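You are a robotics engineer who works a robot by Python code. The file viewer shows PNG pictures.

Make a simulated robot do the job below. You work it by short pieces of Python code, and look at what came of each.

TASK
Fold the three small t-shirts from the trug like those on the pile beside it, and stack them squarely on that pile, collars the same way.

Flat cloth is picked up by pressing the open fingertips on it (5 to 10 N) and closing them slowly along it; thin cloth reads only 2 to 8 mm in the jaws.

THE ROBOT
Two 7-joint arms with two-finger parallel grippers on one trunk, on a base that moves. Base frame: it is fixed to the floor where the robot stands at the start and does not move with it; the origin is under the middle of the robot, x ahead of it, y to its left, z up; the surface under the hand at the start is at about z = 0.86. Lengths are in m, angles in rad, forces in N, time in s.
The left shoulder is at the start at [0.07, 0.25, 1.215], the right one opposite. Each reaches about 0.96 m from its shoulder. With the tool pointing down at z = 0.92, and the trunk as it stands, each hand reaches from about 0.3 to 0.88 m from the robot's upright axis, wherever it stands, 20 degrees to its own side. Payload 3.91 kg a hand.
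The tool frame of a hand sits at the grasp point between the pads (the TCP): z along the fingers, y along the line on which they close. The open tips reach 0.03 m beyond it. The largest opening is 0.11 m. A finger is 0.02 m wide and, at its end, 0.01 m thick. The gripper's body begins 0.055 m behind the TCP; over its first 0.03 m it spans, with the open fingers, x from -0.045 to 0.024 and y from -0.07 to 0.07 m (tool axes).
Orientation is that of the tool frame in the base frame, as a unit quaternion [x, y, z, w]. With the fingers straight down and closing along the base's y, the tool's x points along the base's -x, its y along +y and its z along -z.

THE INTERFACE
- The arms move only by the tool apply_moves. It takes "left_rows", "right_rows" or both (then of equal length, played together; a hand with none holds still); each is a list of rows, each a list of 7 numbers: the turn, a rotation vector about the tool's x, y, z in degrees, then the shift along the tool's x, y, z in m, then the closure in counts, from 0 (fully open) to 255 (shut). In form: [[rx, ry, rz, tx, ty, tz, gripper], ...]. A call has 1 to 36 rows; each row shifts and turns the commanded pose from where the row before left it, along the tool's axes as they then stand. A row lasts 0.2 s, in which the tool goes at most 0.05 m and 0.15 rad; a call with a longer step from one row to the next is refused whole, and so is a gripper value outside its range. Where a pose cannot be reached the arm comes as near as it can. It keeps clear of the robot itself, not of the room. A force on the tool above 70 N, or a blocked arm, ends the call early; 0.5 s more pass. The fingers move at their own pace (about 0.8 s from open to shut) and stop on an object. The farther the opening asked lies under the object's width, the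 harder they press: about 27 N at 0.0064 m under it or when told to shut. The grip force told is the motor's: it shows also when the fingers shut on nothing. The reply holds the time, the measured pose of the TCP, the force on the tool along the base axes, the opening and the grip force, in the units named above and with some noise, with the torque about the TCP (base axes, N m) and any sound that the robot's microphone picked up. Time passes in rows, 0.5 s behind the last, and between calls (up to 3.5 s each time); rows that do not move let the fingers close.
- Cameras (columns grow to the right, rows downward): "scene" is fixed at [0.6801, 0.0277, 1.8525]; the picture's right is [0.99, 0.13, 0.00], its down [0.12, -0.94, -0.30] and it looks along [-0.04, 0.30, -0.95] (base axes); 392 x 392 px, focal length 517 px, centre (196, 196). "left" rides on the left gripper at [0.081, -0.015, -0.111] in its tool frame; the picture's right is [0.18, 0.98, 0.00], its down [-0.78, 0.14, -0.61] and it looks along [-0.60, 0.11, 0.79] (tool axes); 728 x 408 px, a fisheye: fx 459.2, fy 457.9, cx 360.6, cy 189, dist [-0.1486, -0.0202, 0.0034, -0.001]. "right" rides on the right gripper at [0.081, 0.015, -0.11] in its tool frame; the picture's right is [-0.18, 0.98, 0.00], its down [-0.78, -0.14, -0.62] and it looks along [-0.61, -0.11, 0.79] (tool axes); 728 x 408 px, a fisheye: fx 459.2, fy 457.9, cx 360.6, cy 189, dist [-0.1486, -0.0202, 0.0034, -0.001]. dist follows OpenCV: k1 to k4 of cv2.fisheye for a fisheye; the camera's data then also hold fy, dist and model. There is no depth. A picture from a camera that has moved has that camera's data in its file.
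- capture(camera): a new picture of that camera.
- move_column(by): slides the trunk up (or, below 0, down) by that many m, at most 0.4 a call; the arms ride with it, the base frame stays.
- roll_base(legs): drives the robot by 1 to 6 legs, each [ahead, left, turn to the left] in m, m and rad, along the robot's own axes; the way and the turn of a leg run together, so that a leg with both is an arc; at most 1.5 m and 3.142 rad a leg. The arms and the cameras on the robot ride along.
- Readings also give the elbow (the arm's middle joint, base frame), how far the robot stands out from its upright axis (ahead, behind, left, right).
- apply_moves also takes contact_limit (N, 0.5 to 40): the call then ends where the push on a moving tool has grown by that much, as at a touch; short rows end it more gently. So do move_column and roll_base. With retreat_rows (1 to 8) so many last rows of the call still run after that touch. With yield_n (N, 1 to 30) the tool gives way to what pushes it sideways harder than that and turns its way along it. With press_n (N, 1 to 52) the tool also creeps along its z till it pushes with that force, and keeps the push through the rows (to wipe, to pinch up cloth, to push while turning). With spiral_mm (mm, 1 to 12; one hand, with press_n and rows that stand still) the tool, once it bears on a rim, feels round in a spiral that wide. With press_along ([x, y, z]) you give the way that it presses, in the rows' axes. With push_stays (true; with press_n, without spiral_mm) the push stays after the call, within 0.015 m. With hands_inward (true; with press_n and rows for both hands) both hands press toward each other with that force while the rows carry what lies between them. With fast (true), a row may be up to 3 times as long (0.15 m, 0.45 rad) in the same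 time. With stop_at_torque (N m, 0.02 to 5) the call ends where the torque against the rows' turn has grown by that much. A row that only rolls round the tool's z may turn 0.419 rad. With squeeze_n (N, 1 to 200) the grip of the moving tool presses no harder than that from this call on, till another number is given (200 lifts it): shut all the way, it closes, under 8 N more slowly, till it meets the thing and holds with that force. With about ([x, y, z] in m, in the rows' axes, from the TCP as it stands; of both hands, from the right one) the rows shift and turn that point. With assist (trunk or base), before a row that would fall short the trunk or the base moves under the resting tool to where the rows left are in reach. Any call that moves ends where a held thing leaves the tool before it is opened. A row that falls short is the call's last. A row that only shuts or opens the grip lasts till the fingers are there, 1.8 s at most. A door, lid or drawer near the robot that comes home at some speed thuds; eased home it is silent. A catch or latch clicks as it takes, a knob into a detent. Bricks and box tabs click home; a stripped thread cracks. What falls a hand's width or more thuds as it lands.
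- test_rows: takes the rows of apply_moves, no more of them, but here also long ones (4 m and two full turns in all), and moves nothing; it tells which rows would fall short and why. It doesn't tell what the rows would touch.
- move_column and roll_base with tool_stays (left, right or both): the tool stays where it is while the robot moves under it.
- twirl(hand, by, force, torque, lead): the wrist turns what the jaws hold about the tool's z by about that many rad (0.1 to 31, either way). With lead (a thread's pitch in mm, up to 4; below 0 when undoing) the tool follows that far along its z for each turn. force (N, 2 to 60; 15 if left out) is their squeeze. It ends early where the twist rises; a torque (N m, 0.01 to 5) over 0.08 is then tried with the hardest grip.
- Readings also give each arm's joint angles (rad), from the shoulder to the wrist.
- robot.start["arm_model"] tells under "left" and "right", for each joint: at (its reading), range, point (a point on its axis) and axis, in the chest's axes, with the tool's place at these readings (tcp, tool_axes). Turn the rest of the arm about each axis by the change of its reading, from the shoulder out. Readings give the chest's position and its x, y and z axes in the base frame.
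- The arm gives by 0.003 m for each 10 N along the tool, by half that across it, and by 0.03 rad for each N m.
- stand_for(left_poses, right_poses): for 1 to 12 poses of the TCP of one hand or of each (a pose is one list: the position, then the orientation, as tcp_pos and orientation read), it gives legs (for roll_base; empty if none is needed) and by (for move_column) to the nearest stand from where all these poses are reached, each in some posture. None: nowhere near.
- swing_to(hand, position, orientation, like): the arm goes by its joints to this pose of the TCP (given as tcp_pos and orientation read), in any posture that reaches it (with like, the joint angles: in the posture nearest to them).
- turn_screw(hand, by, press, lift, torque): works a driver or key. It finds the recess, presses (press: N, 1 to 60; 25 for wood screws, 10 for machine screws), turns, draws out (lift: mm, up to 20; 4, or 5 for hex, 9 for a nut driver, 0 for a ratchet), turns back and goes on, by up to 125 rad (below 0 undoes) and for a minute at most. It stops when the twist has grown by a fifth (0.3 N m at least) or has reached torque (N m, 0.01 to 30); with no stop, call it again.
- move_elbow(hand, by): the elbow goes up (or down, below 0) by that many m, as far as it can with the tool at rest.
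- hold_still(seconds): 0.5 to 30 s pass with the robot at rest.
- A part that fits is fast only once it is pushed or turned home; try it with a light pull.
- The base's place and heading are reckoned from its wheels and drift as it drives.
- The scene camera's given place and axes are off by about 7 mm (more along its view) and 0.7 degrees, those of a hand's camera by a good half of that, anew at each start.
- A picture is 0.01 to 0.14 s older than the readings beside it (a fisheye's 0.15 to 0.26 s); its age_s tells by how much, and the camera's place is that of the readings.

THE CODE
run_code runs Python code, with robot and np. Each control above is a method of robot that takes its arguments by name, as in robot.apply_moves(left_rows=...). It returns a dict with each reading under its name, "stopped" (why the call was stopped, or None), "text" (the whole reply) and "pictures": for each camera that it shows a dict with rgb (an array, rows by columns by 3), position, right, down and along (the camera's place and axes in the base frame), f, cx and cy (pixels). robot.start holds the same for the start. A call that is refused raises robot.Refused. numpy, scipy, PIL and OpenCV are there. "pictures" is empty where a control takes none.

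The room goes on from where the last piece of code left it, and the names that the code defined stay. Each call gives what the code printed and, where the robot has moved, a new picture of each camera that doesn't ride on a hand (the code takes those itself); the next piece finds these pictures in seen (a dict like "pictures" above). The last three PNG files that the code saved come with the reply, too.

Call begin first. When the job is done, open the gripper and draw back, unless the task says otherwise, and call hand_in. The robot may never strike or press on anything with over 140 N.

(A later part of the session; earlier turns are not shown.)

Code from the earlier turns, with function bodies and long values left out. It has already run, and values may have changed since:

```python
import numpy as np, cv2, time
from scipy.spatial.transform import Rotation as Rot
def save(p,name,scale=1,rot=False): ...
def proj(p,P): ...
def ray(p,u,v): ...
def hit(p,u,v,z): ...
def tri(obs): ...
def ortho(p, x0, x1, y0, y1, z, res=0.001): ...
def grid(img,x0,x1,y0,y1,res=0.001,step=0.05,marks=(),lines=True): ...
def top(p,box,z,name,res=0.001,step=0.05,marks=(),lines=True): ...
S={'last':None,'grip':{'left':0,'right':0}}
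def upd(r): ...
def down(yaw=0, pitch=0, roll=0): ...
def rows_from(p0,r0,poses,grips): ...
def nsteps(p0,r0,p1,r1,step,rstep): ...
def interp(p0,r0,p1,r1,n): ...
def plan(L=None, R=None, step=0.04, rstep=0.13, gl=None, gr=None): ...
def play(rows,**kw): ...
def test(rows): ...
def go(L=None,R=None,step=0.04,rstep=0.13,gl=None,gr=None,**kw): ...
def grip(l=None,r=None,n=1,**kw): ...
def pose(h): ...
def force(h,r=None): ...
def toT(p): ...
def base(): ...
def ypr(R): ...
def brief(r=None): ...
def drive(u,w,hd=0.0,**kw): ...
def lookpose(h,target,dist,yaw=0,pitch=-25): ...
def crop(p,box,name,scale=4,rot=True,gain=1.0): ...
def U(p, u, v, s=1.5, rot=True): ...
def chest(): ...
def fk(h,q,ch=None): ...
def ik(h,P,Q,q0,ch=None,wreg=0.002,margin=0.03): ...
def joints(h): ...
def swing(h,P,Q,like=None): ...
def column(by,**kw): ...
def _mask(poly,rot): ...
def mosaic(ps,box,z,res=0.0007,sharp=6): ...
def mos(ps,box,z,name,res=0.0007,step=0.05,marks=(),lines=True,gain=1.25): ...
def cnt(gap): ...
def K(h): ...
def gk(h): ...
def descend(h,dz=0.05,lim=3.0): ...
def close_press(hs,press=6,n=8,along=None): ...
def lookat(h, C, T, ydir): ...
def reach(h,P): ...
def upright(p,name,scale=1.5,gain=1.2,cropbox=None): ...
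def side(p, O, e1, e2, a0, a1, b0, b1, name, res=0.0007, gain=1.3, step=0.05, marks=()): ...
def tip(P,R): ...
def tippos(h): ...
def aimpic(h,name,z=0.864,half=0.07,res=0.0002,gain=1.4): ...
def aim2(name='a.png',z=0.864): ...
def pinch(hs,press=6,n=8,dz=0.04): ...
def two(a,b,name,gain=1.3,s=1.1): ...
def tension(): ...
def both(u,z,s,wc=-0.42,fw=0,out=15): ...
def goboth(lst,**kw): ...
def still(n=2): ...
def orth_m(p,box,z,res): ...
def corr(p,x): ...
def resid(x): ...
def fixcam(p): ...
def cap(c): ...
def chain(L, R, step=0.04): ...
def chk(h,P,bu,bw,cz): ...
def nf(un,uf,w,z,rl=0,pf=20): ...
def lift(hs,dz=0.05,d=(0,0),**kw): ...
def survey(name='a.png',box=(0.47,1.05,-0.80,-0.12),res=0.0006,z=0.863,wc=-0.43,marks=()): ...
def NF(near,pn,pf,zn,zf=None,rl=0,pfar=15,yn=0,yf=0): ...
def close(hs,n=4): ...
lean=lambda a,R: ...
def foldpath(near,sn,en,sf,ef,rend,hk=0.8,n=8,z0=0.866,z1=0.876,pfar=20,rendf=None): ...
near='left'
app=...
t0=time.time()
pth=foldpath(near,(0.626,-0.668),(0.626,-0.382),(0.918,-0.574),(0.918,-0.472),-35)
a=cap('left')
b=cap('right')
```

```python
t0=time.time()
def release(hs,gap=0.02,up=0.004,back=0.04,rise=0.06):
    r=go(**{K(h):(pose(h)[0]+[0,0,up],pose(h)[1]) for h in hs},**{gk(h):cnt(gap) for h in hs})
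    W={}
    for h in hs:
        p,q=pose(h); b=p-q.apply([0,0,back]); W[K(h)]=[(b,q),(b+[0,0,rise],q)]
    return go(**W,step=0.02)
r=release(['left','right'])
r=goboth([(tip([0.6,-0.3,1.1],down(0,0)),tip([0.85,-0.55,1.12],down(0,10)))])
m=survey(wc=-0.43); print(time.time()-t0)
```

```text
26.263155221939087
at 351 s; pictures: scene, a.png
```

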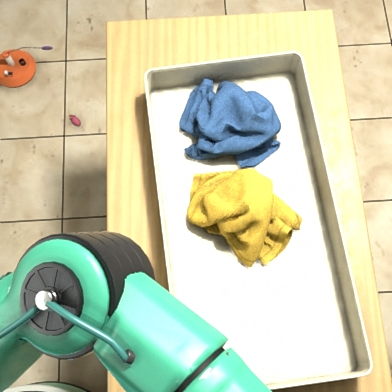

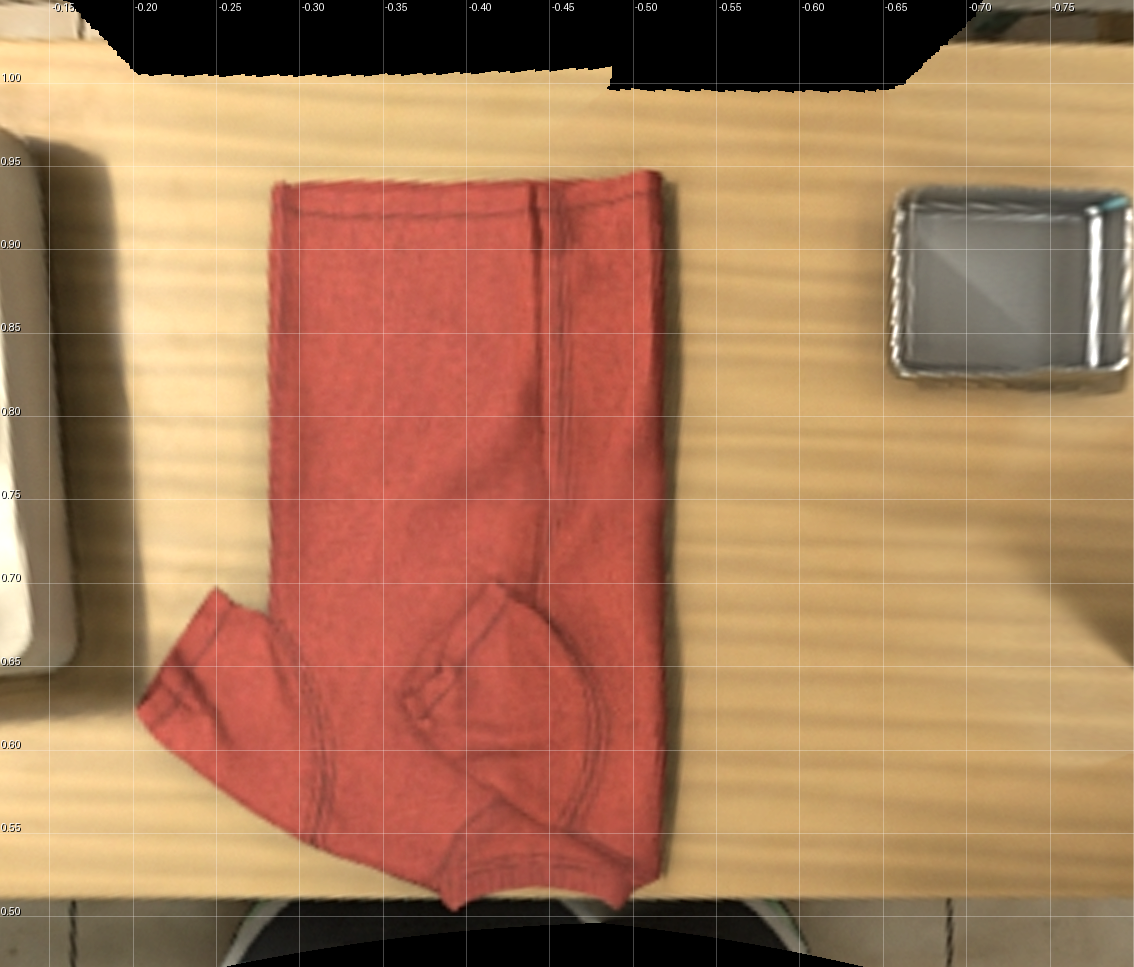

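```python
a,b,c,d=S['sv']
ims=[]
for z in(0.93,0.945,0.96):
    A=ortho(a,0.58,0.82,-0.24,0.0,z,0.0006); B=ortho(d,0.58,0.82,-0.24,0.0,z,0.0006); C_=ortho(b,0.58,0.82,-0.24,0.0,z,0.0006)
    ims.append(np.concatenate([np.asarray(grid(x,0.58,0.82,-0.24,0.0,0.0006)) for x in (A,C_)],0))
save(np.concatenate(ims,1),'a.png')
```

```text
at 351 s; pictures: a.png
```

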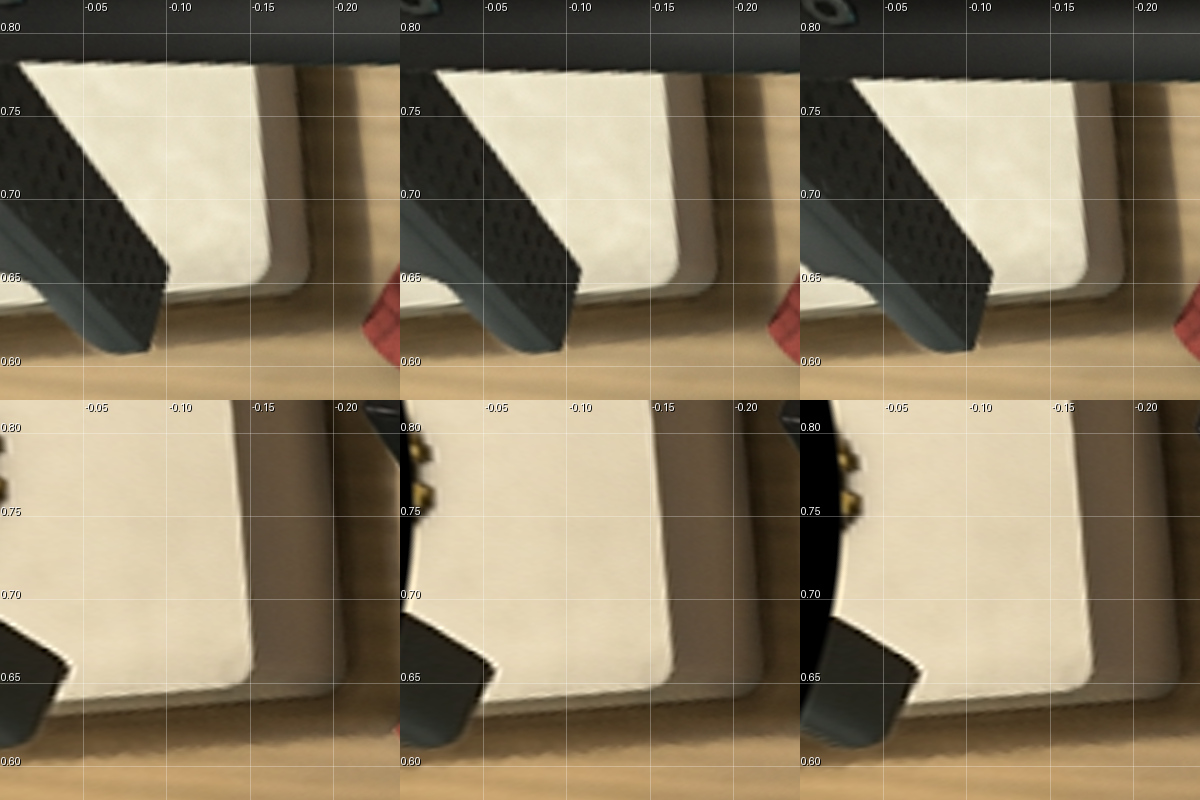

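```python
def NF(near,pn,pf,zn,zf=None,rl=0,pfar=20,pnear=0):
    a=tip([pn[0],pn[1],zn],lean(rl,down(0,pnear))); b=tip([pf[0],pf[1],zn if zf is None else zf],lean(rl,down(0,pfar)))
    return (a,b) if near=='left' else (b,a)
def foldpath(near,sn,en,sf,ef,rend,hk=0.8,n=8,z0=0.866,z1=0.876,pfar=20,pnear=0):
    out=[]; sn,en,sf,ef=[np.array(v,float) for v in(sn,en,sf,ef)]
    for k in range(1,n+1):
        a=np.pi*k/n; f=(1-np.cos(a))/2
        pn=sn+(en-sn)*f; pf=sf+(ef-sf)*f
        zn=z0+(z1-z0)*f+hk*np.linalg.norm(en-sn)/2*np.sin(a); zf=z0+(z1-z0)*f+hk*np.linalg.norm(ef-sf)/2*np.sin(a)
        g=max(0,(k/n-0.25)/0.75)
        out.append(NF(near,pn,pf,zn,zf,rend*g,pfar,pnear))
    return out
for near in('left','right'):
    app=[NF(near,(0.6,-0.3 if near=='left' else -0.55),(0.85,-0.55 if near=='left' else -0.3),1.1,pnear=10),NF(near,(0.62,-0.26),(0.92,-0.29),1.0,pnear=25),NF(near,(0.624,-0.211),(0.922,-0.289),0.87,pnear=25)]
    pth=foldpath(near,(0.624,-0.211),(0.624,-0.445),(0.922,-0.289),(0.922,-0.371),35,pnear=25,z1=0.879)
    print(near,chain([a for a,b in app+pth],[b for a,b in app+pth]))
```

```text
left every row is in reach
right every row is in reach
at 351 s; pictures: scene
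```

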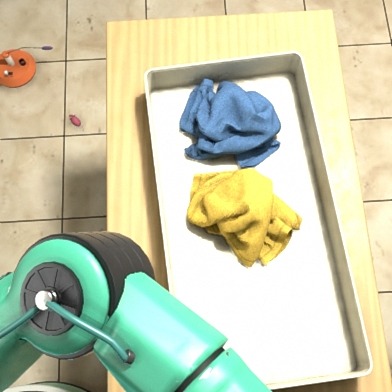

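```python
near='right'
app=[NF(near,(0.6,-0.55),(0.85,-0.27),1.1,pnear=10),NF(near,(0.62,-0.26),(0.92,-0.29),1.0,pnear=25),NF(near,(0.624,-0.213),(0.922,-0.289),0.89,pnear=25)]
r=goboth(app,gl=cnt(0.04),gr=cnt(0.04)); still(); brief(); aim2(z=0.862)
```

```text
t=356.7 stopped=None base=[ 0.173 -0.428  0.003] chest z=1.232
 l p=[ 0.9133 -0.2877  0.9174] ypr=[-0.  19.9 -0.1] F=[ 0.9 -0.2 -0.7] gap=0.0400 gf=0.0 j=[ 1.66  0.4  -2.08  1.36 -1.72  0.93 -2.07]
 r p=[ 0.6094 -0.2146  0.9194] ypr=[-0.2 25.   0.1] F=[ 0.9  0.1 -0.5] gap=0.0405 gf=0.1 j=[ 1.62 -0.3  -1.97  1.62 -1.97  1.33 -1.09]
at 357 s; pictures: scene, a.png
```

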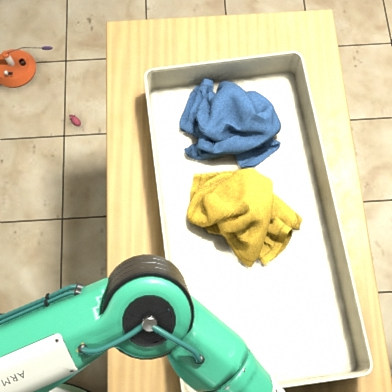

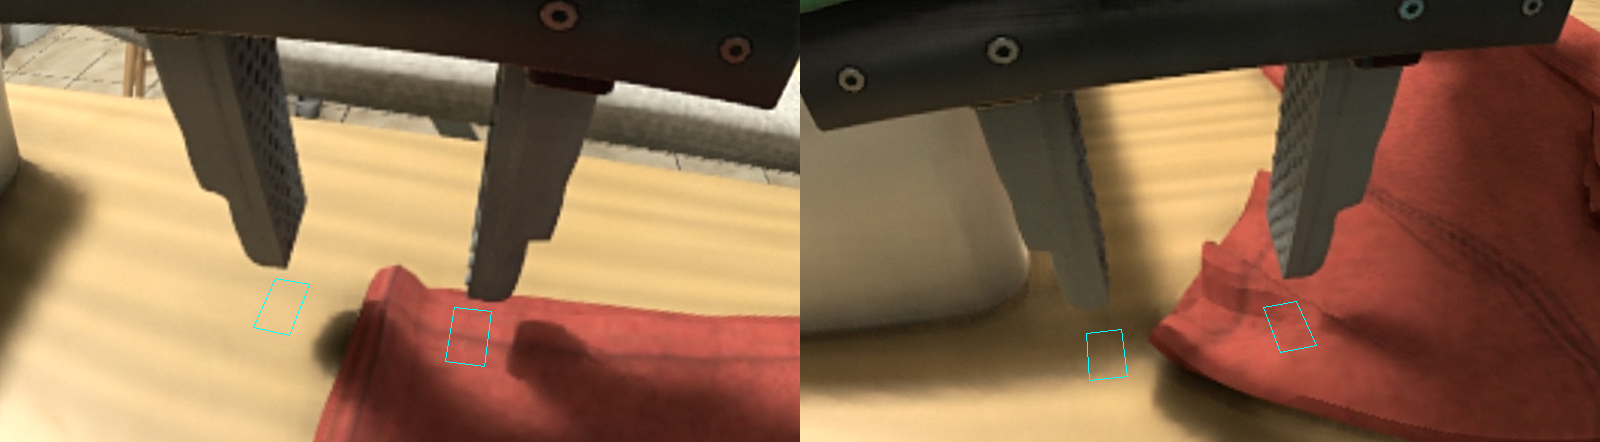

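```python
t0=time.time()
r=pinch(['left','right'],press=6,n=6,dz=0.04); brief()
pth=foldpath(near,(0.623,-0.214),(0.623,-0.444),(0.922,-0.288),(0.922,-0.371),35,pnear=25,z1=0.879)
r=goboth(pth,step=0.025); brief()
a=cap('left'); b=cap('right'); two(a,b,'b.png')
r=release(['left','right'])
r=goboth([(tip([0.85,-0.3,1.12],down(0,10)),tip([0.6,-0.55,1.1],down(0,0)))])
m=survey(wc=-0.43); print(time.time()-t0)
```

```text
touch [array([ 0.9201, -0.2871,  0.8671]), array([ 0.6199, -0.2126,  0.8656])] True
t=371.6 stopped=None base=[ 0.173 -0.428  0.003] chest z=1.221
 l p=[ 0.91   -0.2873  0.8949] ypr=[-0.2 20.   0.2] F=[-1.5 -0.8  6.5] gap=0.0020 gf=27.2 j=[ 1.64  0.39 -2.1   1.34 -1.73  0.9  -2.06]
 r p=[ 0.6077 -0.2125  0.8924] ypr=[-0.2 25.   0.1] F=[-0.5 -0.9  5.5] gap=0.0026 gf=27.1 j=[ 1.56 -0.3  -1.97  1.6  -2.02  1.35 -1.1 ]
t=375.9 stopped=None base=[ 0.173 -0.428  0.003] chest z=1.222
 l p=[ 0.9143 -0.3882  0.8988] ypr=[-11.6  16.4  36.7] F=[-0.1  0.1  0.4] gap=0.0020 gf=26.8 j=[ 1.6  -0.1  -2.22  0.97 -1.79  1.41 -2.08]
 r p=[ 0.6126 -0.4613  0.8993] ypr=[-14.8  20.1  37.8] F=[ 0.3 -0.1  0. ] gap=0.0026 gf=26.8 j=[ 1.39  0.66 -1.98  2.28 -2.74  0.87 -0.93]
133.62324333190918
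at 387 s; pictures: scene, b.png, a.png
```

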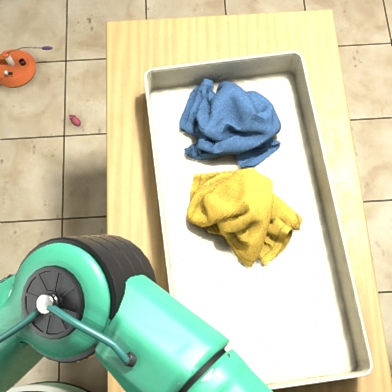

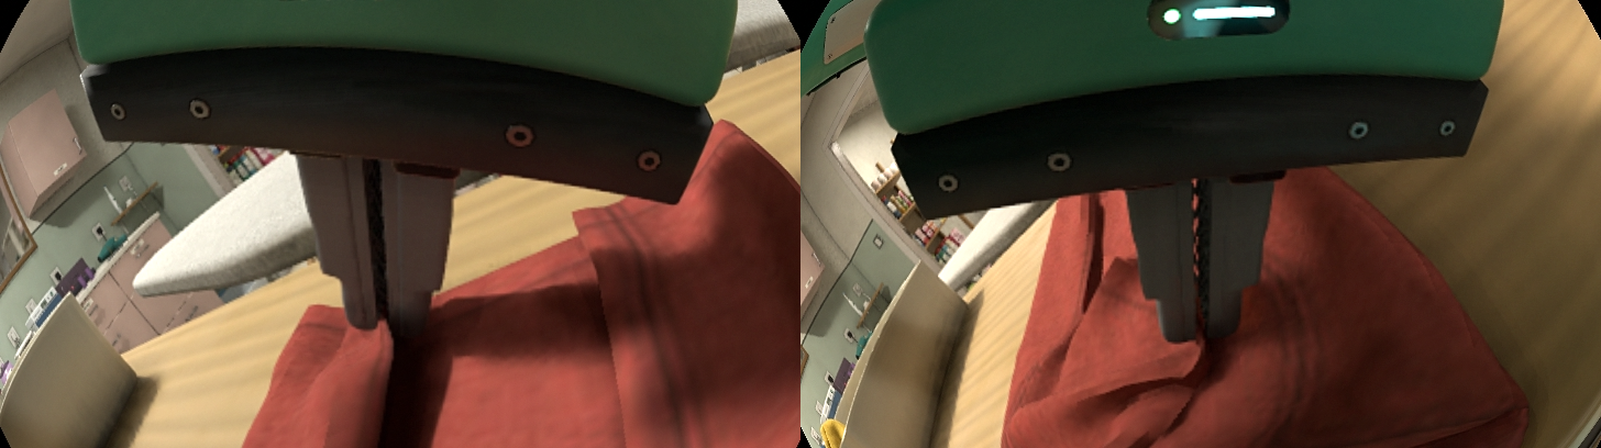

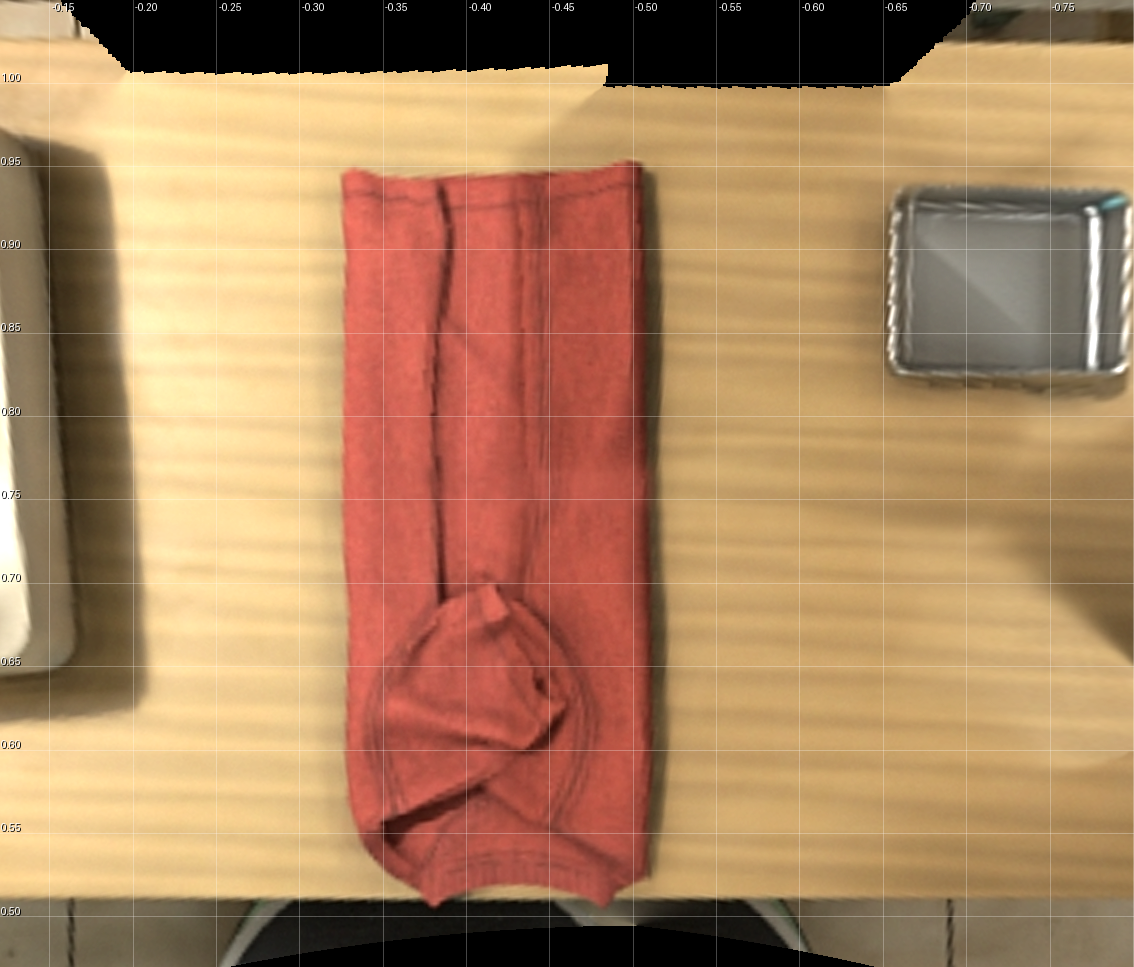

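```python
def pair(pl,pr,z,fw=0,out=22,zr=None,yaw=0):
    Y=Rot.from_euler('z',yaw,degrees=True)*Rot.from_euler('y',-fw,degrees=True)
    return tip([pl[0],pl[1],z],Y*down(90,-out)),tip([pr[0],pr[1],z if zr is None else zr],Y*down(-90,-out))
def halfpath(sl,sr,el,er,fw_end=35,hk=0.62,n=10,z0=0.868,z1=0.888,out=22):
    o=[]; sl,sr,el,er=[np.array(v,float) for v in(sl,sr,el,er)]
    for k in range(1,n+1):
        a=np.pi*k/n; f=(1-np.cos(a))/2; z=z0+(z1-z0)*f+hk*np.linalg.norm(el-sl)/2*np.sin(a)
        o.append(pair(sl+(el-sl)*f,sr+(er-sr)*f,z,fw_end*min(1,k/n*1.2),out))
    return o
app=[pair((0.8,-0.30),(0.8,-0.54),1.1),pair((0.935,-0.352),(0.938,-0.482),0.895)]
pth=halfpath((0.925,-0.352),(0.928,-0.482),(0.55,-0.354),(0.55,-0.484))
t=chain([a for a,b in app+pth],[b for a,b in app+pth]); print(t)
```

```text
left hand would fall short: row 15, 16, 17 (row 15: joint 4 at its end (1 is at the shoulder); short by 0.013 m and 0.017 rad; the last pose is in reach with the trunk moved by 0.05 m; with assist the robot looks for a place from which the rows are in reach)
right hand would fall short: row 16, 17 (row 16: joint 4 at its end (1 is at the shoulder); short by 0.032 m and 0.017 rad; another posture of the arm reaches the last pose; with assist the robot looks for a place from which the rows are in reach)
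at 387 s; pictures: scene
```

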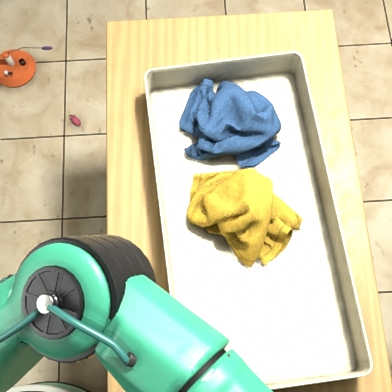

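```python
qn=np.array([1.5,0.5,-2.0,1.7,-1.8,1.0,-0.3])
for bu,cz in((0.175,1.32),(0.14,1.28),(0.10,1.25),(0.08,1.32)):
    print(bu,cz)
    for nm,P in(('hem',pair((0.935,-0.352),(0.938,-0.482),0.865)),('mid',pair((0.6,-0.352),(0.6,-0.482),0.98,30)),('end',pair((0.55,-0.352),(0.55,-0.482),0.885,35)),('clamp',pair((0.48,-0.352),(0.48,-0.482),0.865,85)),('clamp60',pair((0.49,-0.352),(0.49,-0.482),0.865,60))):
        print('  ',nm,*chk('left',P[0],bu,-0.42,cz))
```

```text
0.175 1.32
   hem 0.0 [ 1.2  0.2 -1.6  0.7 -1.3  1.1 -1.2]
   mid 0.0 [ 1.3  0.8 -1.9  2.4 -2.7  1.1  0.2]
   end 0.034 [-0.5 -0.  -0.2  2.3 -2.8  1.2 -1.6]
   clamp 0.0 [-0.8  0.2 -0.5  2.  -2.8 -0.3 -2. ]
   clamp60 0.0 [-0.9 -0.  -0.3  2.2 -2.8  0.4 -2. ]
0.14 1.28
   hem 0.0 [ 1.3  0.1 -1.5  0.5 -1.3  1.2 -1.3]
   mid 0.0 [ 1.4  0.8 -1.8  2.4 -2.5  1.1  0.2]
   end 0.021 [ 0.3  0.7 -1.   2.3 -2.8  1.2 -0.5]
   clamp 0.0 [-0.8  0.2 -0.4  2.1 -2.8 -0.1 -2. ]
   clamp60 0.0 [-0.8 -0.1 -0.3  2.3 -2.8  0.6 -2. ]
0.1 1.25
   hem 0.016 [ 1.3 -0.1 -1.5  0.1 -1.3  1.3 -1.5]
   mid 0.0 [ 1.5  0.8 -1.8  2.3 -2.4  1.   0.1]
   end 0.0 [ 1.   0.8 -1.6  2.3 -2.8  1.1  0. ]
   clamp 0.0 [-0.7  0.1 -0.4  2.2 -2.8  0.  -2. ]
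   clamp60 0.0 [-0.7 -0.3 -0.2  2.4 -2.8  0.8 -2.1]
0.08 1.32
   hem 0.049 [ 1.2 -0.1 -1.5  0.1 -1.3  1.1 -1.5]
   mid 0.0 [ 1.3  0.7 -1.8  2.2 -2.5  0.9  0.1]
   end 0.009 [ 0.3  0.6 -0.9  2.2 -2.8  1.1 -0.6]
   clamp 0.0 [-0.6  0.2 -0.4  2.  -2.8 -0.1 -1.9]
   clamp60 0.0 [-0.6 -0.1 -0.2  2.2 -2.8  0.6 -2. ]
at 387 s; pictures: none, as the robot has not moved
```

```python
def pair(pl,pr,z,fw=0,out=15,zr=None,yaw=0):
    Y=Rot.from_euler('z',yaw,degrees=True)*Rot.from_euler('y',-fw,degrees=True)
    return tip([pl[0],pl[1],z],Y*down(-90,out)),tip([pr[0],pr[1],z if zr is None else zr],Y*down(90,out))
qn=np.array([1.5,0.5,-2.0,1.7,1.3,-1.0,-0.3])
for bu,cz in((0.175,1.32),(0.14,1.28),(0.10,1.25)):
    print(bu,cz)
    for nm,P in(('hem',pair((0.935,-0.352),(0.938,-0.482),0.865)),('mid',pair((0.6,-0.352),(0.6,-0.482),0.98,30)),('end',pair((0.55,-0.352),(0.55,-0.482),0.885,35)),('clamp',pair((0.48,-0.352),(0.48,-0.482),0.865,85)),('clamp60',pair((0.49,-0.352),(0.49,-0.482),0.865,60)),('pile',pair((0.92,-0.352),(0.92,-0.482),0.91,-25)),('survey',((np.array([0.64,-0.305,1.28]),down(0,-28)),))):
        print('  ',nm,*chk('left',P[0],bu,-0.42,cz))
```

```text
0.175 1.32
   hem 0.0 [ 1.3  0.2 -1.7  0.7  1.7 -1.1 -1.1]
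   mid 0.0 [ 1.3  0.7 -1.9  2.4  0.5 -1.3  0.3]
   end 0.0 [ 1.   0.6 -2.   2.3  0.  -1.4  0.4]
   clamp 0.0 [ 0.7  0.4 -2.4  2.  -1.1 -2.   0.5]
   clamp60 0.0 [ 0.9  0.4 -2.4  2.2 -0.6 -1.8  0.6]
   pile 0.026 [ 1.3 -0.1 -1.6  0.1  1.8 -1.6 -1.3]
   survey 0.0 [ 2.2  0.5 -2.   1.8  2.5 -1.6  1.1]
0.14 1.28
   hem 0.0 [ 1.3  0.  -1.6  0.4  1.7 -1.2 -1.2]
   mid 0.0 [ 1.4  0.7 -1.9  2.4  0.7 -1.2  0.2]
   end 0.0 [ 1.1  0.7 -2.   2.4  0.2 -1.3  0.3]
   clamp 0.0 [ 0.9  0.4 -2.4  2.1 -1.  -2.   0.4]
   clamp60 0.0 [ 1.   0.5 -2.3  2.3 -0.5 -1.7  0.5]
   pile 0.047 [ 1.4 -0.1 -1.6  0.1  1.9 -1.6 -1.3]
   survey 0.0 [ 2.2  0.5 -2.   1.6  2.5 -1.7  1. ]
0.1 1.25
   hem 0.017 [ 1.3 -0.1 -1.6  0.1  1.8 -1.3 -1.4]
   mid 0.0 [ 1.6  0.7 -1.8  2.3  0.8 -1.2  0.2]
   end 0.0 [ 1.2  0.7 -1.9  2.3  0.3 -1.3  0.3]
   clamp 0.0 [ 1.   0.4 -2.5  2.2 -0.9 -2.   0.5]
   clamp60 0.0 [ 1.   0.6 -2.2  2.4 -0.4 -1.6  0.4]
   pile 0.075 [ 1.4 -0.1 -1.7  0.1  2.  -1.6 -1.3]
   survey 0.0 [ 2.1  0.4 -1.9  1.4  2.5 -1.8  1. ]
at 387 s; pictures: none, as the robot has not moved
```

```python
t0=time.time()
r=column(0.07)
r=go(L=(np.array([0.68,-0.12,1.28]),down(0,20)),R=(np.array([0.68,-0.74,1.28]),down(0,20))); brief()
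for h,sg in(('left',1),('right',-1)):
    q=joints(h).copy(); q[4]+=np.pi; q[5]*=-1; q[6]+=np.pi-0.5
    try:
        r=swing(h,pose(h)[0],down(-30*sg,15),like=q)
    except Exception as e: print(h,e)
brief(); print(time.time()-t0)
```

```text
t=389.7 stopped=None base=[ 0.173 -0.428  0.003] chest z=1.306
 l p=[ 0.6793 -0.1196  1.2821] ypr=[-0.1 20.1  0.1] F=[-0.8  0.   0.2] gap=0.1100 gf=0.1 j=[ 2.23  1.14 -1.88  2.14 -1.48  1.48 -2.17]
 r p=[ 0.6775 -0.7392  1.2803] ypr=[ 0.1 20.4  0.3] F=[-0.7 -0.6 -0.9] gap=0.1098 gf=0.0 j=[ 2.23  1.15 -1.87  2.15 -1.48  1.47 -2.15]
t=400.2 stopped=None base=[ 0.173 -0.428  0.003] chest z=1.307
 l p=[ 0.6787 -0.1191  1.2828] ypr=[-29.9  14.8  -0.1] F=[ 0.5 -0.6 -0.1] gap=0.1100 gf=0.1 j=[ 2.14  1.16 -1.78  2.06  1.82 -1.5   0.38]
 r p=[ 0.6781 -0.7391  1.2793] ypr=[29.9 15.2  0. ] F=[ 0.1 -0.  -0.3] gap=0.1098 gf=0.1 j=[ 2.17  1.16 -1.82  2.08  1.82 -1.48  0.38]
11.186189413070679
at 400 s; pictures: scene
```

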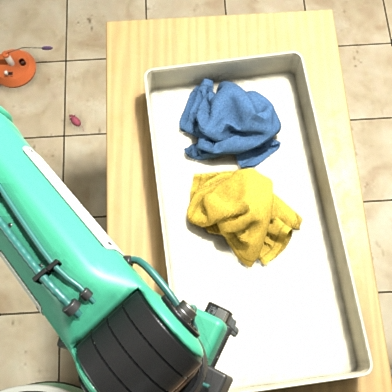

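```python
app=[pair((0.8,-0.28),(0.8,-0.56),1.1),pair((0.935,-0.350),(0.938,-0.484),0.895)]
pth=halfpath((0.925,-0.350),(0.928,-0.484),(0.55,-0.352),(0.55,-0.486),out=15)
t=chain([a for a,b in app+pth],[b for a,b in app+pth]); print(t)
if 'every row' in t:
    r=goboth(app,gl=cnt(0.045),gr=cnt(0.045)); still(); brief(); aim2(z=0.864)
```

```text
every row is in reach
t=405.5 stopped=None base=[ 0.173 -0.428  0.003] chest z=1.306
 l p=[ 0.9378 -0.3426  0.9251] ypr=[-90.1  14.9   0.3] F=[ 0.3 -1.1  0.1] gap=0.0454 gf=0.0 j=[ 1.38  0.22 -1.78  0.81  1.84 -1.11 -1.06]
 r p=[ 0.9353 -0.4916  0.924 ] ypr=[90.3 15.   0.2] F=[-0.2 -0.6 -0.6] gap=0.0450 gf=0.0 j=[ 1.37  0.17 -1.79  0.77  1.86 -1.11 -1.05]
at 406 s; pictures: scene, a.png
```

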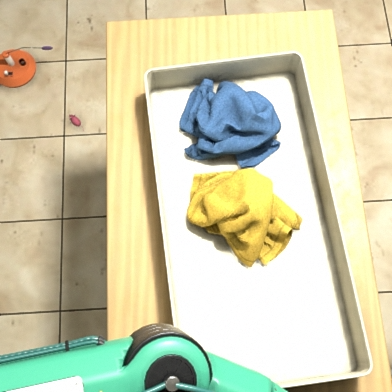

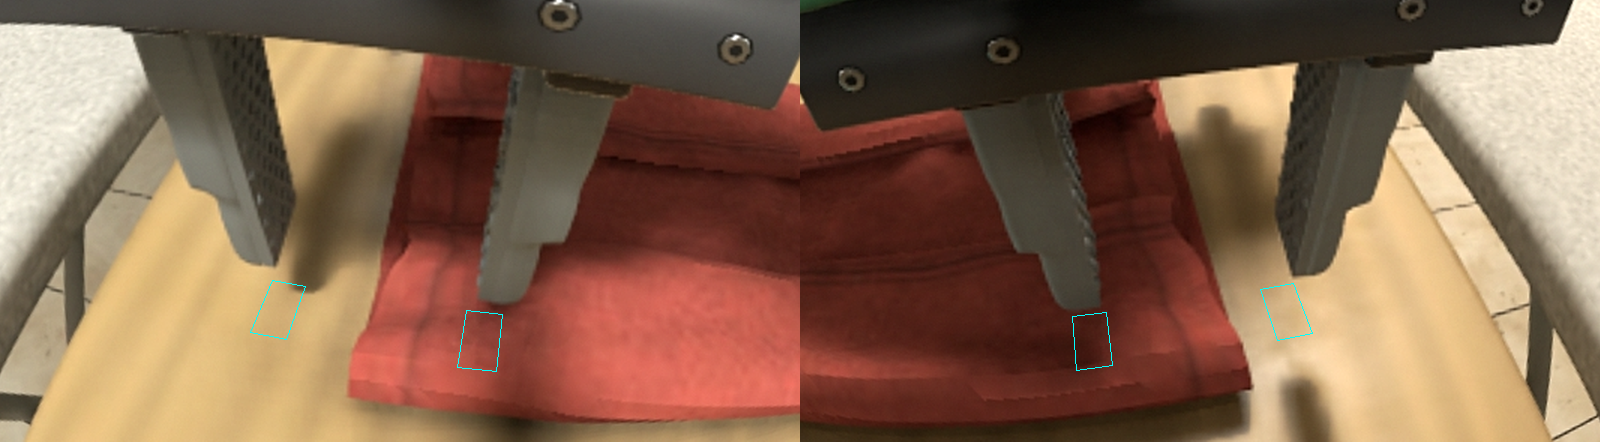

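```python
def pinch(hs,press=6,n=6,dz=0.04,inward=None,frac=1.0):
    W={K(h):(pose(h)[0]-np.array([0,0,dz]),pose(h)[1]) for h in hs}
    rows=plan(**W,step=0.005)
    r=upd(robot.apply_moves(**{h+'_rows':rows[h][:36] for h in hs},contact_limit=3.0))
    print('touch',[np.round(tippos(h),4) for h in hs],r['stopped'] is not None)
    al=pose(hs[0])[1].inv().apply([0,0,-1])
    if len(hs)==2 and np.linalg.norm(al-pose(hs[1])[1].inv().apply([0,0,-1]))>0.1: al=None
    rows={}
    for h in hs:
        g0=S['grip'][h]; gap=r[h+'_finger_gap']; sy=0
        if inward is not None:
            v=inward[h] if isinstance(inward,dict) else inward
            sy=float(np.sign(pose(h)[1].apply([0,1,0])[:2]@np.array(v))*frac*(gap-0.004)/2/n)
        G=[g0,g0]+[int(round(g0+(255-g0)*k/n)) for k in range(1,n+1)]+[255,255]
        Y=[0]+[sy]*n+[0,0,0]
        rows[h]=[[0,0,0,0,y,0,g] for y,g in zip(Y,G)]
    kw={} if al is None else {'press_along':[float(v) for v in al]}
    return play(rows,press_n=press,**kw)
t0=time.time()
r=pinch(['left','right'],inward=(-1,0),frac=0.8); brief()
r=lift(['left','right'],0.045,(-0.008,0),step=0.02); brief()
aim2(); print(time.time()-t0)
```

```text
touch [array([ 0.9374, -0.3508,  0.8673]), array([ 0.9372, -0.4837,  0.8663])] True
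t=414.7 stopped=None base=[ 0.173 -0.428  0.003] chest z=1.307
 l p=[ 0.9209 -0.3434  0.896 ] ypr=[-90.2  15.    0.2] F=[ 1.9 -0.1  4.9] gap=0.0056 gf=4.4 j=[ 1.33  0.24 -1.78  0.85  1.79 -1.07 -1.03]
 r p=[ 0.9217 -0.4905  0.8956] ypr=[90.3 15.2  0.4] F=[ 0.8 -0.4  6.4] gap=0.0064 gf=6.0 j=[ 1.33  0.19 -1.78  0.81  1.81 -1.08 -1.03]
t=415.8 stopped=None base=[ 0.173 -0.428  0.003] chest z=1.307
 l p=[ 0.911  -0.3436  0.9356] ypr=[-90.1  15.    0.1] F=[ 0.4  0.1 -0.4] gap=0.0030 gf=27.3 j=[ 1.39  0.3  -1.76  0.99  1.77 -1.11 -0.95]
 r p=[ 0.9141 -0.4924  0.9369] ypr=[90.1 15.2  0.6] F=[0.1 1.3 0.5] gap=0.0025 gf=27.3 j=[ 1.39  0.25 -1.76  0.94  1.78 -1.12 -0.94]
61.48365926742554
at 416 s; pictures: scene, a.png
```

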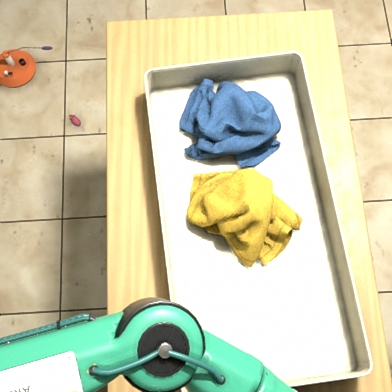

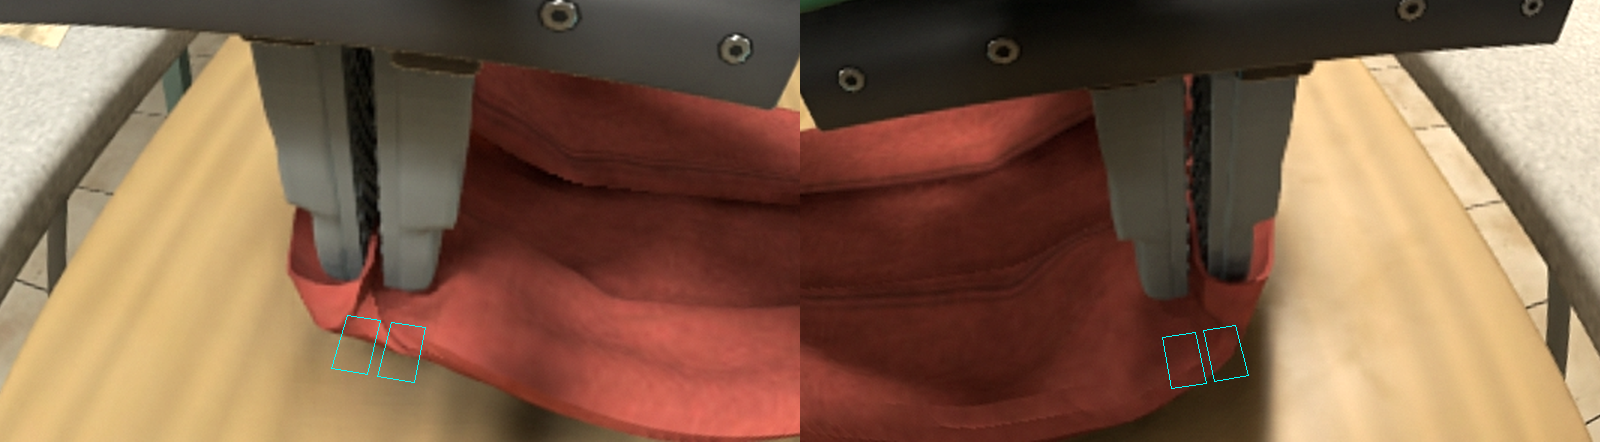

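```python
t0=time.time()
pth=halfpath((0.92,-0.350),(0.922,-0.484),(0.549,-0.351),(0.549,-0.486),out=15,fw_end=45,z1=0.886)[1:]
r=goboth(pth,step=0.03); brief()
a=cap('left'); b=cap('right'); two(a,b,'b.png'); print(time.time()-t0)
```

```text
t=421.0 stopped=None base=[ 0.173 -0.428  0.003] chest z=1.308
 l p=[ 0.5291 -0.3432  0.9068] ypr=[-100.8   10.7   45.7] F=[ 1.1 -0.7 -0.5] gap=0.0030 gf=27.5 j=[ 1.1   0.59 -2.2   2.36 -0.18 -1.46  0.5 ]
 r p=[ 0.5263 -0.494   0.9044] ypr=[100.7   9.9 -46. ] F=[ 0.2 -0.5 -0.3] gap=0.0030 gf=26.7 j=[ 1.13  0.48 -2.22  2.33 -0.13 -1.54  0.55]
39.51346492767334
at 421 s; pictures: scene, b.png
```

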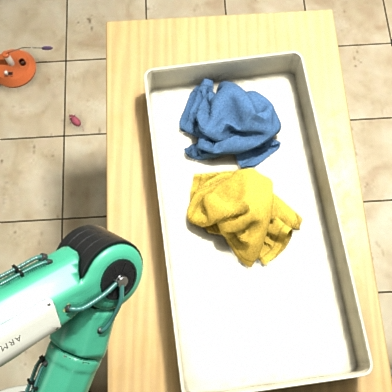

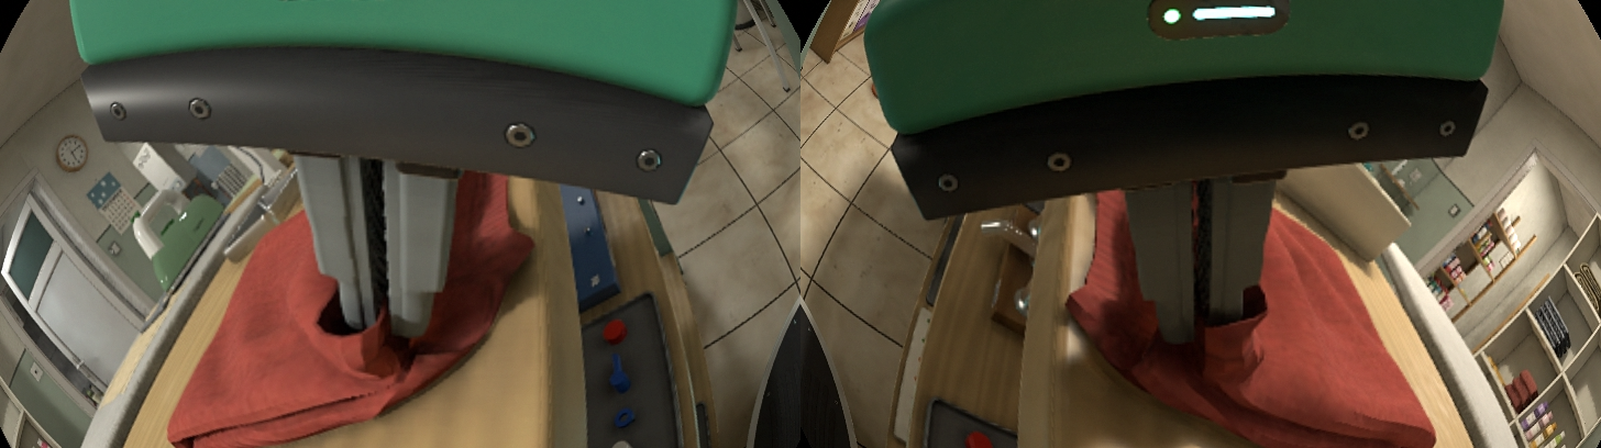

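```python
t0=time.time()
r=goboth([pair((0.545,-0.351),(0.545,-0.486),0.884,65)],step=0.02)
r=grip(l=cnt(0.012),r=cnt(0.012))
r=goboth([pair((0.50,-0.349),(0.50,-0.488),0.889,65),pair((0.49,-0.345),(0.49,-0.492),0.93,55)],step=0.015); brief()
a=cap('left'); b=cap('right'); two(a,b,'b.png')
r=goboth([pair((0.58,-0.30),(0.58,-0.54),1.05,15)])
m=survey(wc=-0.42); print(time.time()-t0)
```

```text
t=425.1 stopped=None base=[ 0.173 -0.428  0.003] chest z=1.306
 l p=[ 0.4655 -0.3373  0.948 ] ypr=[-102.6    8.5   55.9] F=[0.4 0.3 0.2] gap=0.0120 gf=0.1 j=[ 0.74  0.67 -2.04  2.5  -0.58 -1.67  0.2 ]
 r p=[ 0.4674 -0.501   0.9474] ypr=[102.4   8.5 -56.1] F=[ 0.4  0.5 -0.7] gap=0.0117 gf=0.1 j=[ 0.7   0.6  -2.    2.47 -0.56 -1.7   0.17]
left hand would fall short: row 1, 2, 3, 4, 5, 6 (row 1: joint 4 at its end (1 is at the shoulder); short by 0.023 m and 0.087 rad; another posture of the arm reaches the last pose; with assist the robot looks for a place from which the rows are in reach)
right hand would fall short: row 1, 2, 3, 4, 5, 6 (row 1: the arm would meet the robot's body; short by 0.021 m and 0.087 rad; another posture of the arm reaches the last pose; with assist the robot looks for a place from which the rows are in reach)
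SHORT left 0.3695 2.138 time_s: 425.8
left_tcp_pos: [0.5232, -0.246, 0.9549]
left_orientation: [0.601, 0.652, 0.276, 0.371]
left_wrist_force: [0.8, -0.2, 0.2]
left_moment: [0.01, -0.01, 0.0]
left_finger_gap: 0.1103
left_grasp_force: 0.1
left_joint angles: [0.735, 0.661, -2.007, 2.515, -0.538, -1.705, 0.197]
left_elbow: [0.
SHORT right 0.3697 2.134 time_s: 425.8
left_tcp_pos: [0.5232, -0.246, 0.9549]
left_orientation: [0.601, 0.652, 0.276, 0.371]
left_wrist_force: [0.8, -0.2, 0.2]
left_moment: [0.01, -0.01, 0.0]
left_finger_gap: 0.1103
left_grasp_force: 0.1
left_joint angles: [0.735, 0.661, -2.007, 2.515, -0.538, -1.705, 0.197]
left_elbow: [0.
SHORT left 0.4372 2.037 time_s: 426.7
left_tcp_pos: [0.5232, -0.2459, 0.955]
left_orientation: [0.602, 0.651, 0.276, 0.37]
left_wrist_force: [-0.1, -0.9, -0.4]
left_moment: [0.01, 0.02, -0.02]
left_finger_gap: 0.1103
left_grasp_force: 0.0
left_joint angles: [0.737, 0.661, -2.009, 2.515, -0.538, -1.703, 0.197]
left_elbow: [
SHORT right 0.4363 2.026 time_s: 426.7
left_tcp_pos: [0.5232, -0.2459, 0.955]
left_orientation: [0.602, 0.651, 0.276, 0.37]
left_wrist_force: [-0.1, -0.9, -0.4]
left_moment: [0.01, 0.02, -0.02]
left_finger_gap: 0.1103
left_grasp_force: 0.0
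left_joint angles: [0.737, 0.661, -2.009, 2.515, -0.538, -1.703, 0.197]
left_elbow: [
45.37831091880798
at 427 s; pictures: scene, b.png, a.png
```

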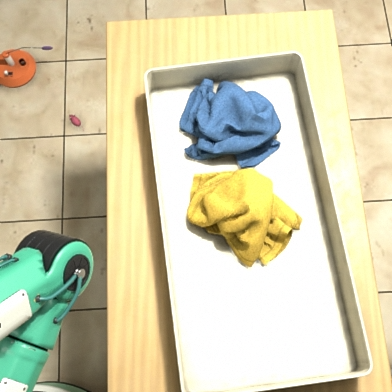

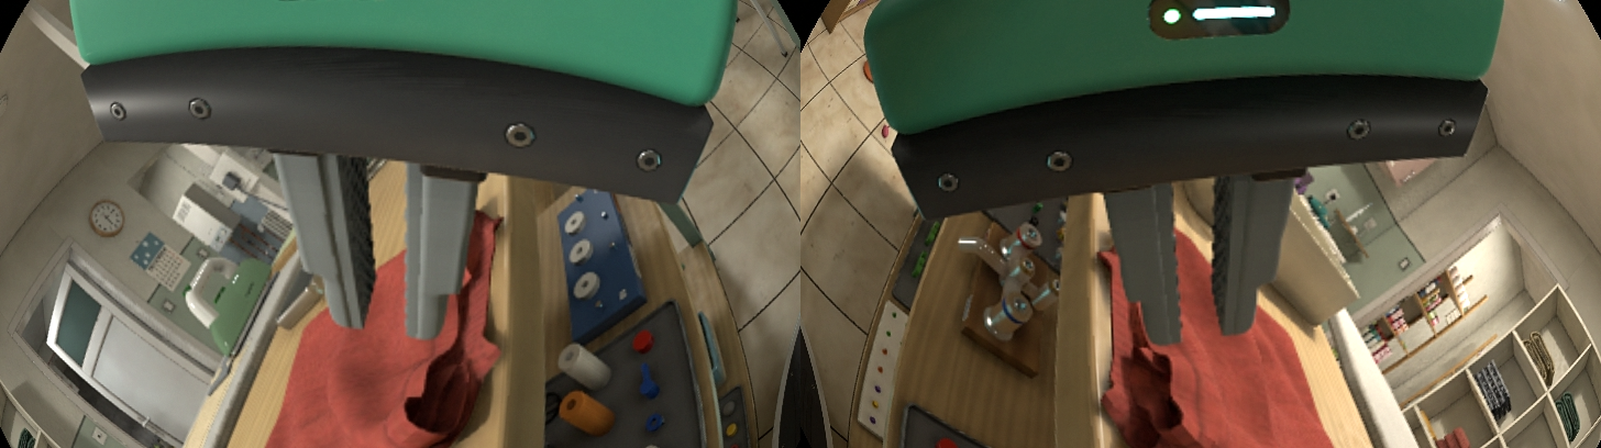

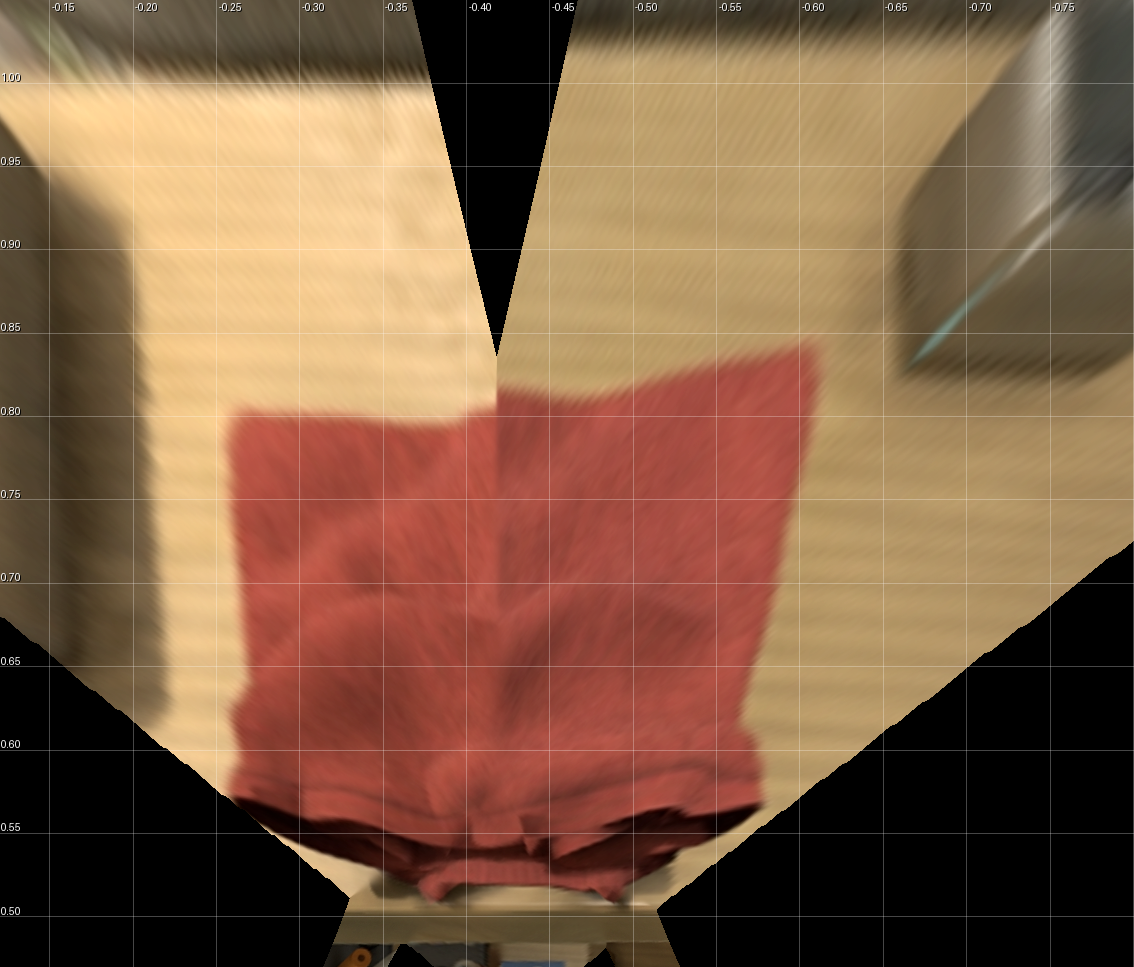

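```python
t0=time.time()
r=column(0.10); brief()
r=goboth([pair((0.62,-0.30),(0.62,-0.54),1.03,50),pair((0.68,-0.28),(0.68,-0.56),1.15,15)]); brief()
if r is not None:
    r=column(-0.10)
    m=survey(wc=-0.42,z=0.875); brief()
print(time.time()-t0)
```

```text
STOPPED the arm was blocked (arm near the robot's body); the commanded pose is now the measured one
t=428.1 stopped=the arm was blocked (arm near the robot's body); the commanded pose is now the measured one base=[ 0.173 -0.428  0.003] chest z=1.320
 l p=[ 0.4704 -0.3369  0.9698] ypr=[-100.5    8.6   54.5] F=[1.2 0.3 0.1] gap=0.1103 gf=0.0 j=[ 0.74  0.66 -2.01  2.52 -0.53 -1.71  0.2 ]
 r p=[ 0.4721 -0.5005  0.9687] ypr=[ 99.9   9.3 -54.5] F=[ 0.4  0.5 -0.6] gap=0.1098 gf=0.1 j=[ 0.71  0.59 -1.96  2.49 -0.51 -1.74  0.18]
left hand would fall short: row 1, 2, 3, 4, 5, 6, 7, 8, 9 (row 1: joint 4 at its end (1 is at the shoulder); short by 0.038 m and 0.017 rad; another posture of the arm reaches the last pose; with assist the robot looks for a place from which the rows are in reach)
right hand would fall short: row 1, 2, 3, 4, 5, 6, 7, 8, 9 (row 1: the arm would meet the robot's body; short by 0.039 m and 0.017 rad; another posture of the arm reaches the last pose; with assist the robot looks for a place from which the rows are in reach)
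t=428.1 stopped=the arm was blocked (arm near the robot's body); the commanded pose is now the measured one base=[ 0.173 -0.428  0.003] chest z=1.320
 l p=[ 0.4704 -0.3369  0.9698] ypr=[-100.5    8.6   54.5] F=[1.2 0.3 0.1] gap=0.1103 gf=0.0 j=[ 0.74  0.66 -2.01  2.52 -0.53 -1.71  0.2 ]
 r p=[ 0.4721 -0.5005  0.9687] ypr=[ 99.9   9.3 -54.5] F=[ 0.4  0.5 -0.6] gap=0.1098 gf=0.1 j=[ 0.71  0.59 -1.96  2.49 -0.51 -1.74  0.18]
1.6697900295257568
at 428 s; pictures: scene
```

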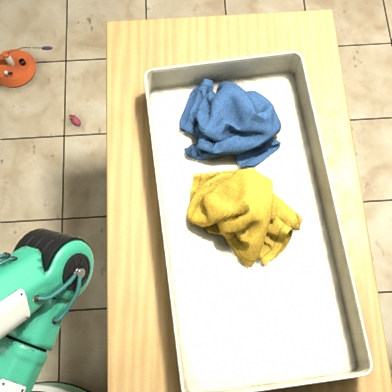

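```python
print(S['last']['text'])
for h,sg in(('left',1),('right',-1)):
    p,q=pose(h); print(h,np.round(np.array(fk(h,joints(h))[2]),3).tolist())
    for d in([0.02,0,0],[0.02,0,-0.015],[0.0,0,-0.015],[0.01,0.02*sg,0],[0.005,0,0],[0.04,0,0]):
        print(' ',d,test(plan(**{K(h):(p+d,q)},step=0.045))[:140])
```

```text
time_s: 428.1
left_tcp_pos: [0.5239, -0.2455, 0.9698]
left_orientation: [0.602, 0.651, 0.276, 0.37]
left_wrist_force: [1.1, 0.5, 0.1]
left_moment: [-0.01, 0.03, -0.01]
left_finger_gap: 0.1103
left_grasp_force: 0.0
left_joint angles: [0.744, 0.658, -2.012, 2.517, -0.532, -1.71, 0.201]
left_elbow: [0.4416, 0.1311, 1.073]
right_tcp_pos: [0.5554, -0.4061, 0.9687]
right_orientation: [0.706, -0.536, 0.201, -0.416]
right_wrist_force: [0.3, 0.6, -0.6]
right_moment: [0.01, 0.02, -0.03]
right_finger_gap: 0.1098
right_grasp_force: 0.1
right_joint angles: [0.707, 0.588, -1.958, 2.487, -0.511, -1.742, 0.175]
right_elbow: [0.6171, -0.7886, 1.0556]
trunk travel left (down, up): [-0.755, 0.185]
robot x, y, heading: [0.2482, -0.3888, 0.186]
stands out: [0.37, 0.29, 0.561, 0.535]
chest position: [0.253, -0.3911, 1.32]
chest axes: [[0.983, 0.1838, -0.0029], [-0.1838, 0.983, -0.0001], [0.0029, 0.0006, 1.0]]
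stops so far: 1
stopped: the arm was blocked (arm near the robot's body); the commanded pose is now the measured one
left [[0.243, -0.257, 1.32], [0.243, -0.182, 1.321], [0.307, -0.108, 1.251], [0.458, 0.049, 1.074], [0.418, -0.064, 1.064], [0.318, -0.294, 1.08], [0.362, -0.307, 1.048]]
  [0.02, 0, 0] every row is in reach
  [0.02, 0, -0.015] every row is in reach
  [0.0, 0, -0.015] every row is in reach
  [0.01, 0.02, 0] left hand would fall short: row 1 (row 1: joint 4 at its end (1 is at the shoulder); short by 0.021 m and 0.0 rad; the last pose is in reach
  [0.005, 0, 0] every row is in reach
  [0.04, 0, 0] every row is in reach
right [[0.244, -0.606, 1.32], [0.244, -0.682, 1.32], [0.309, -0.748, 1.244], [0.461, -0.888, 1.054], [0.421, -0.775, 1.05], [0.32, -0.546, 1.079], [0.363, -0.533, 1.048]]
  [0.02, 0, 0] every row is in reach
  [0.02, 0, -0.015] every row is in reach
  [0.0, 0, -0.015] every row is in reach
  [0.01, -0.02, 0] every row is in reach
  [0.005, 0, 0] every row is in reach
  [0.04, 0, 0] every row is in reach
at 428 s; pictures: scene
```

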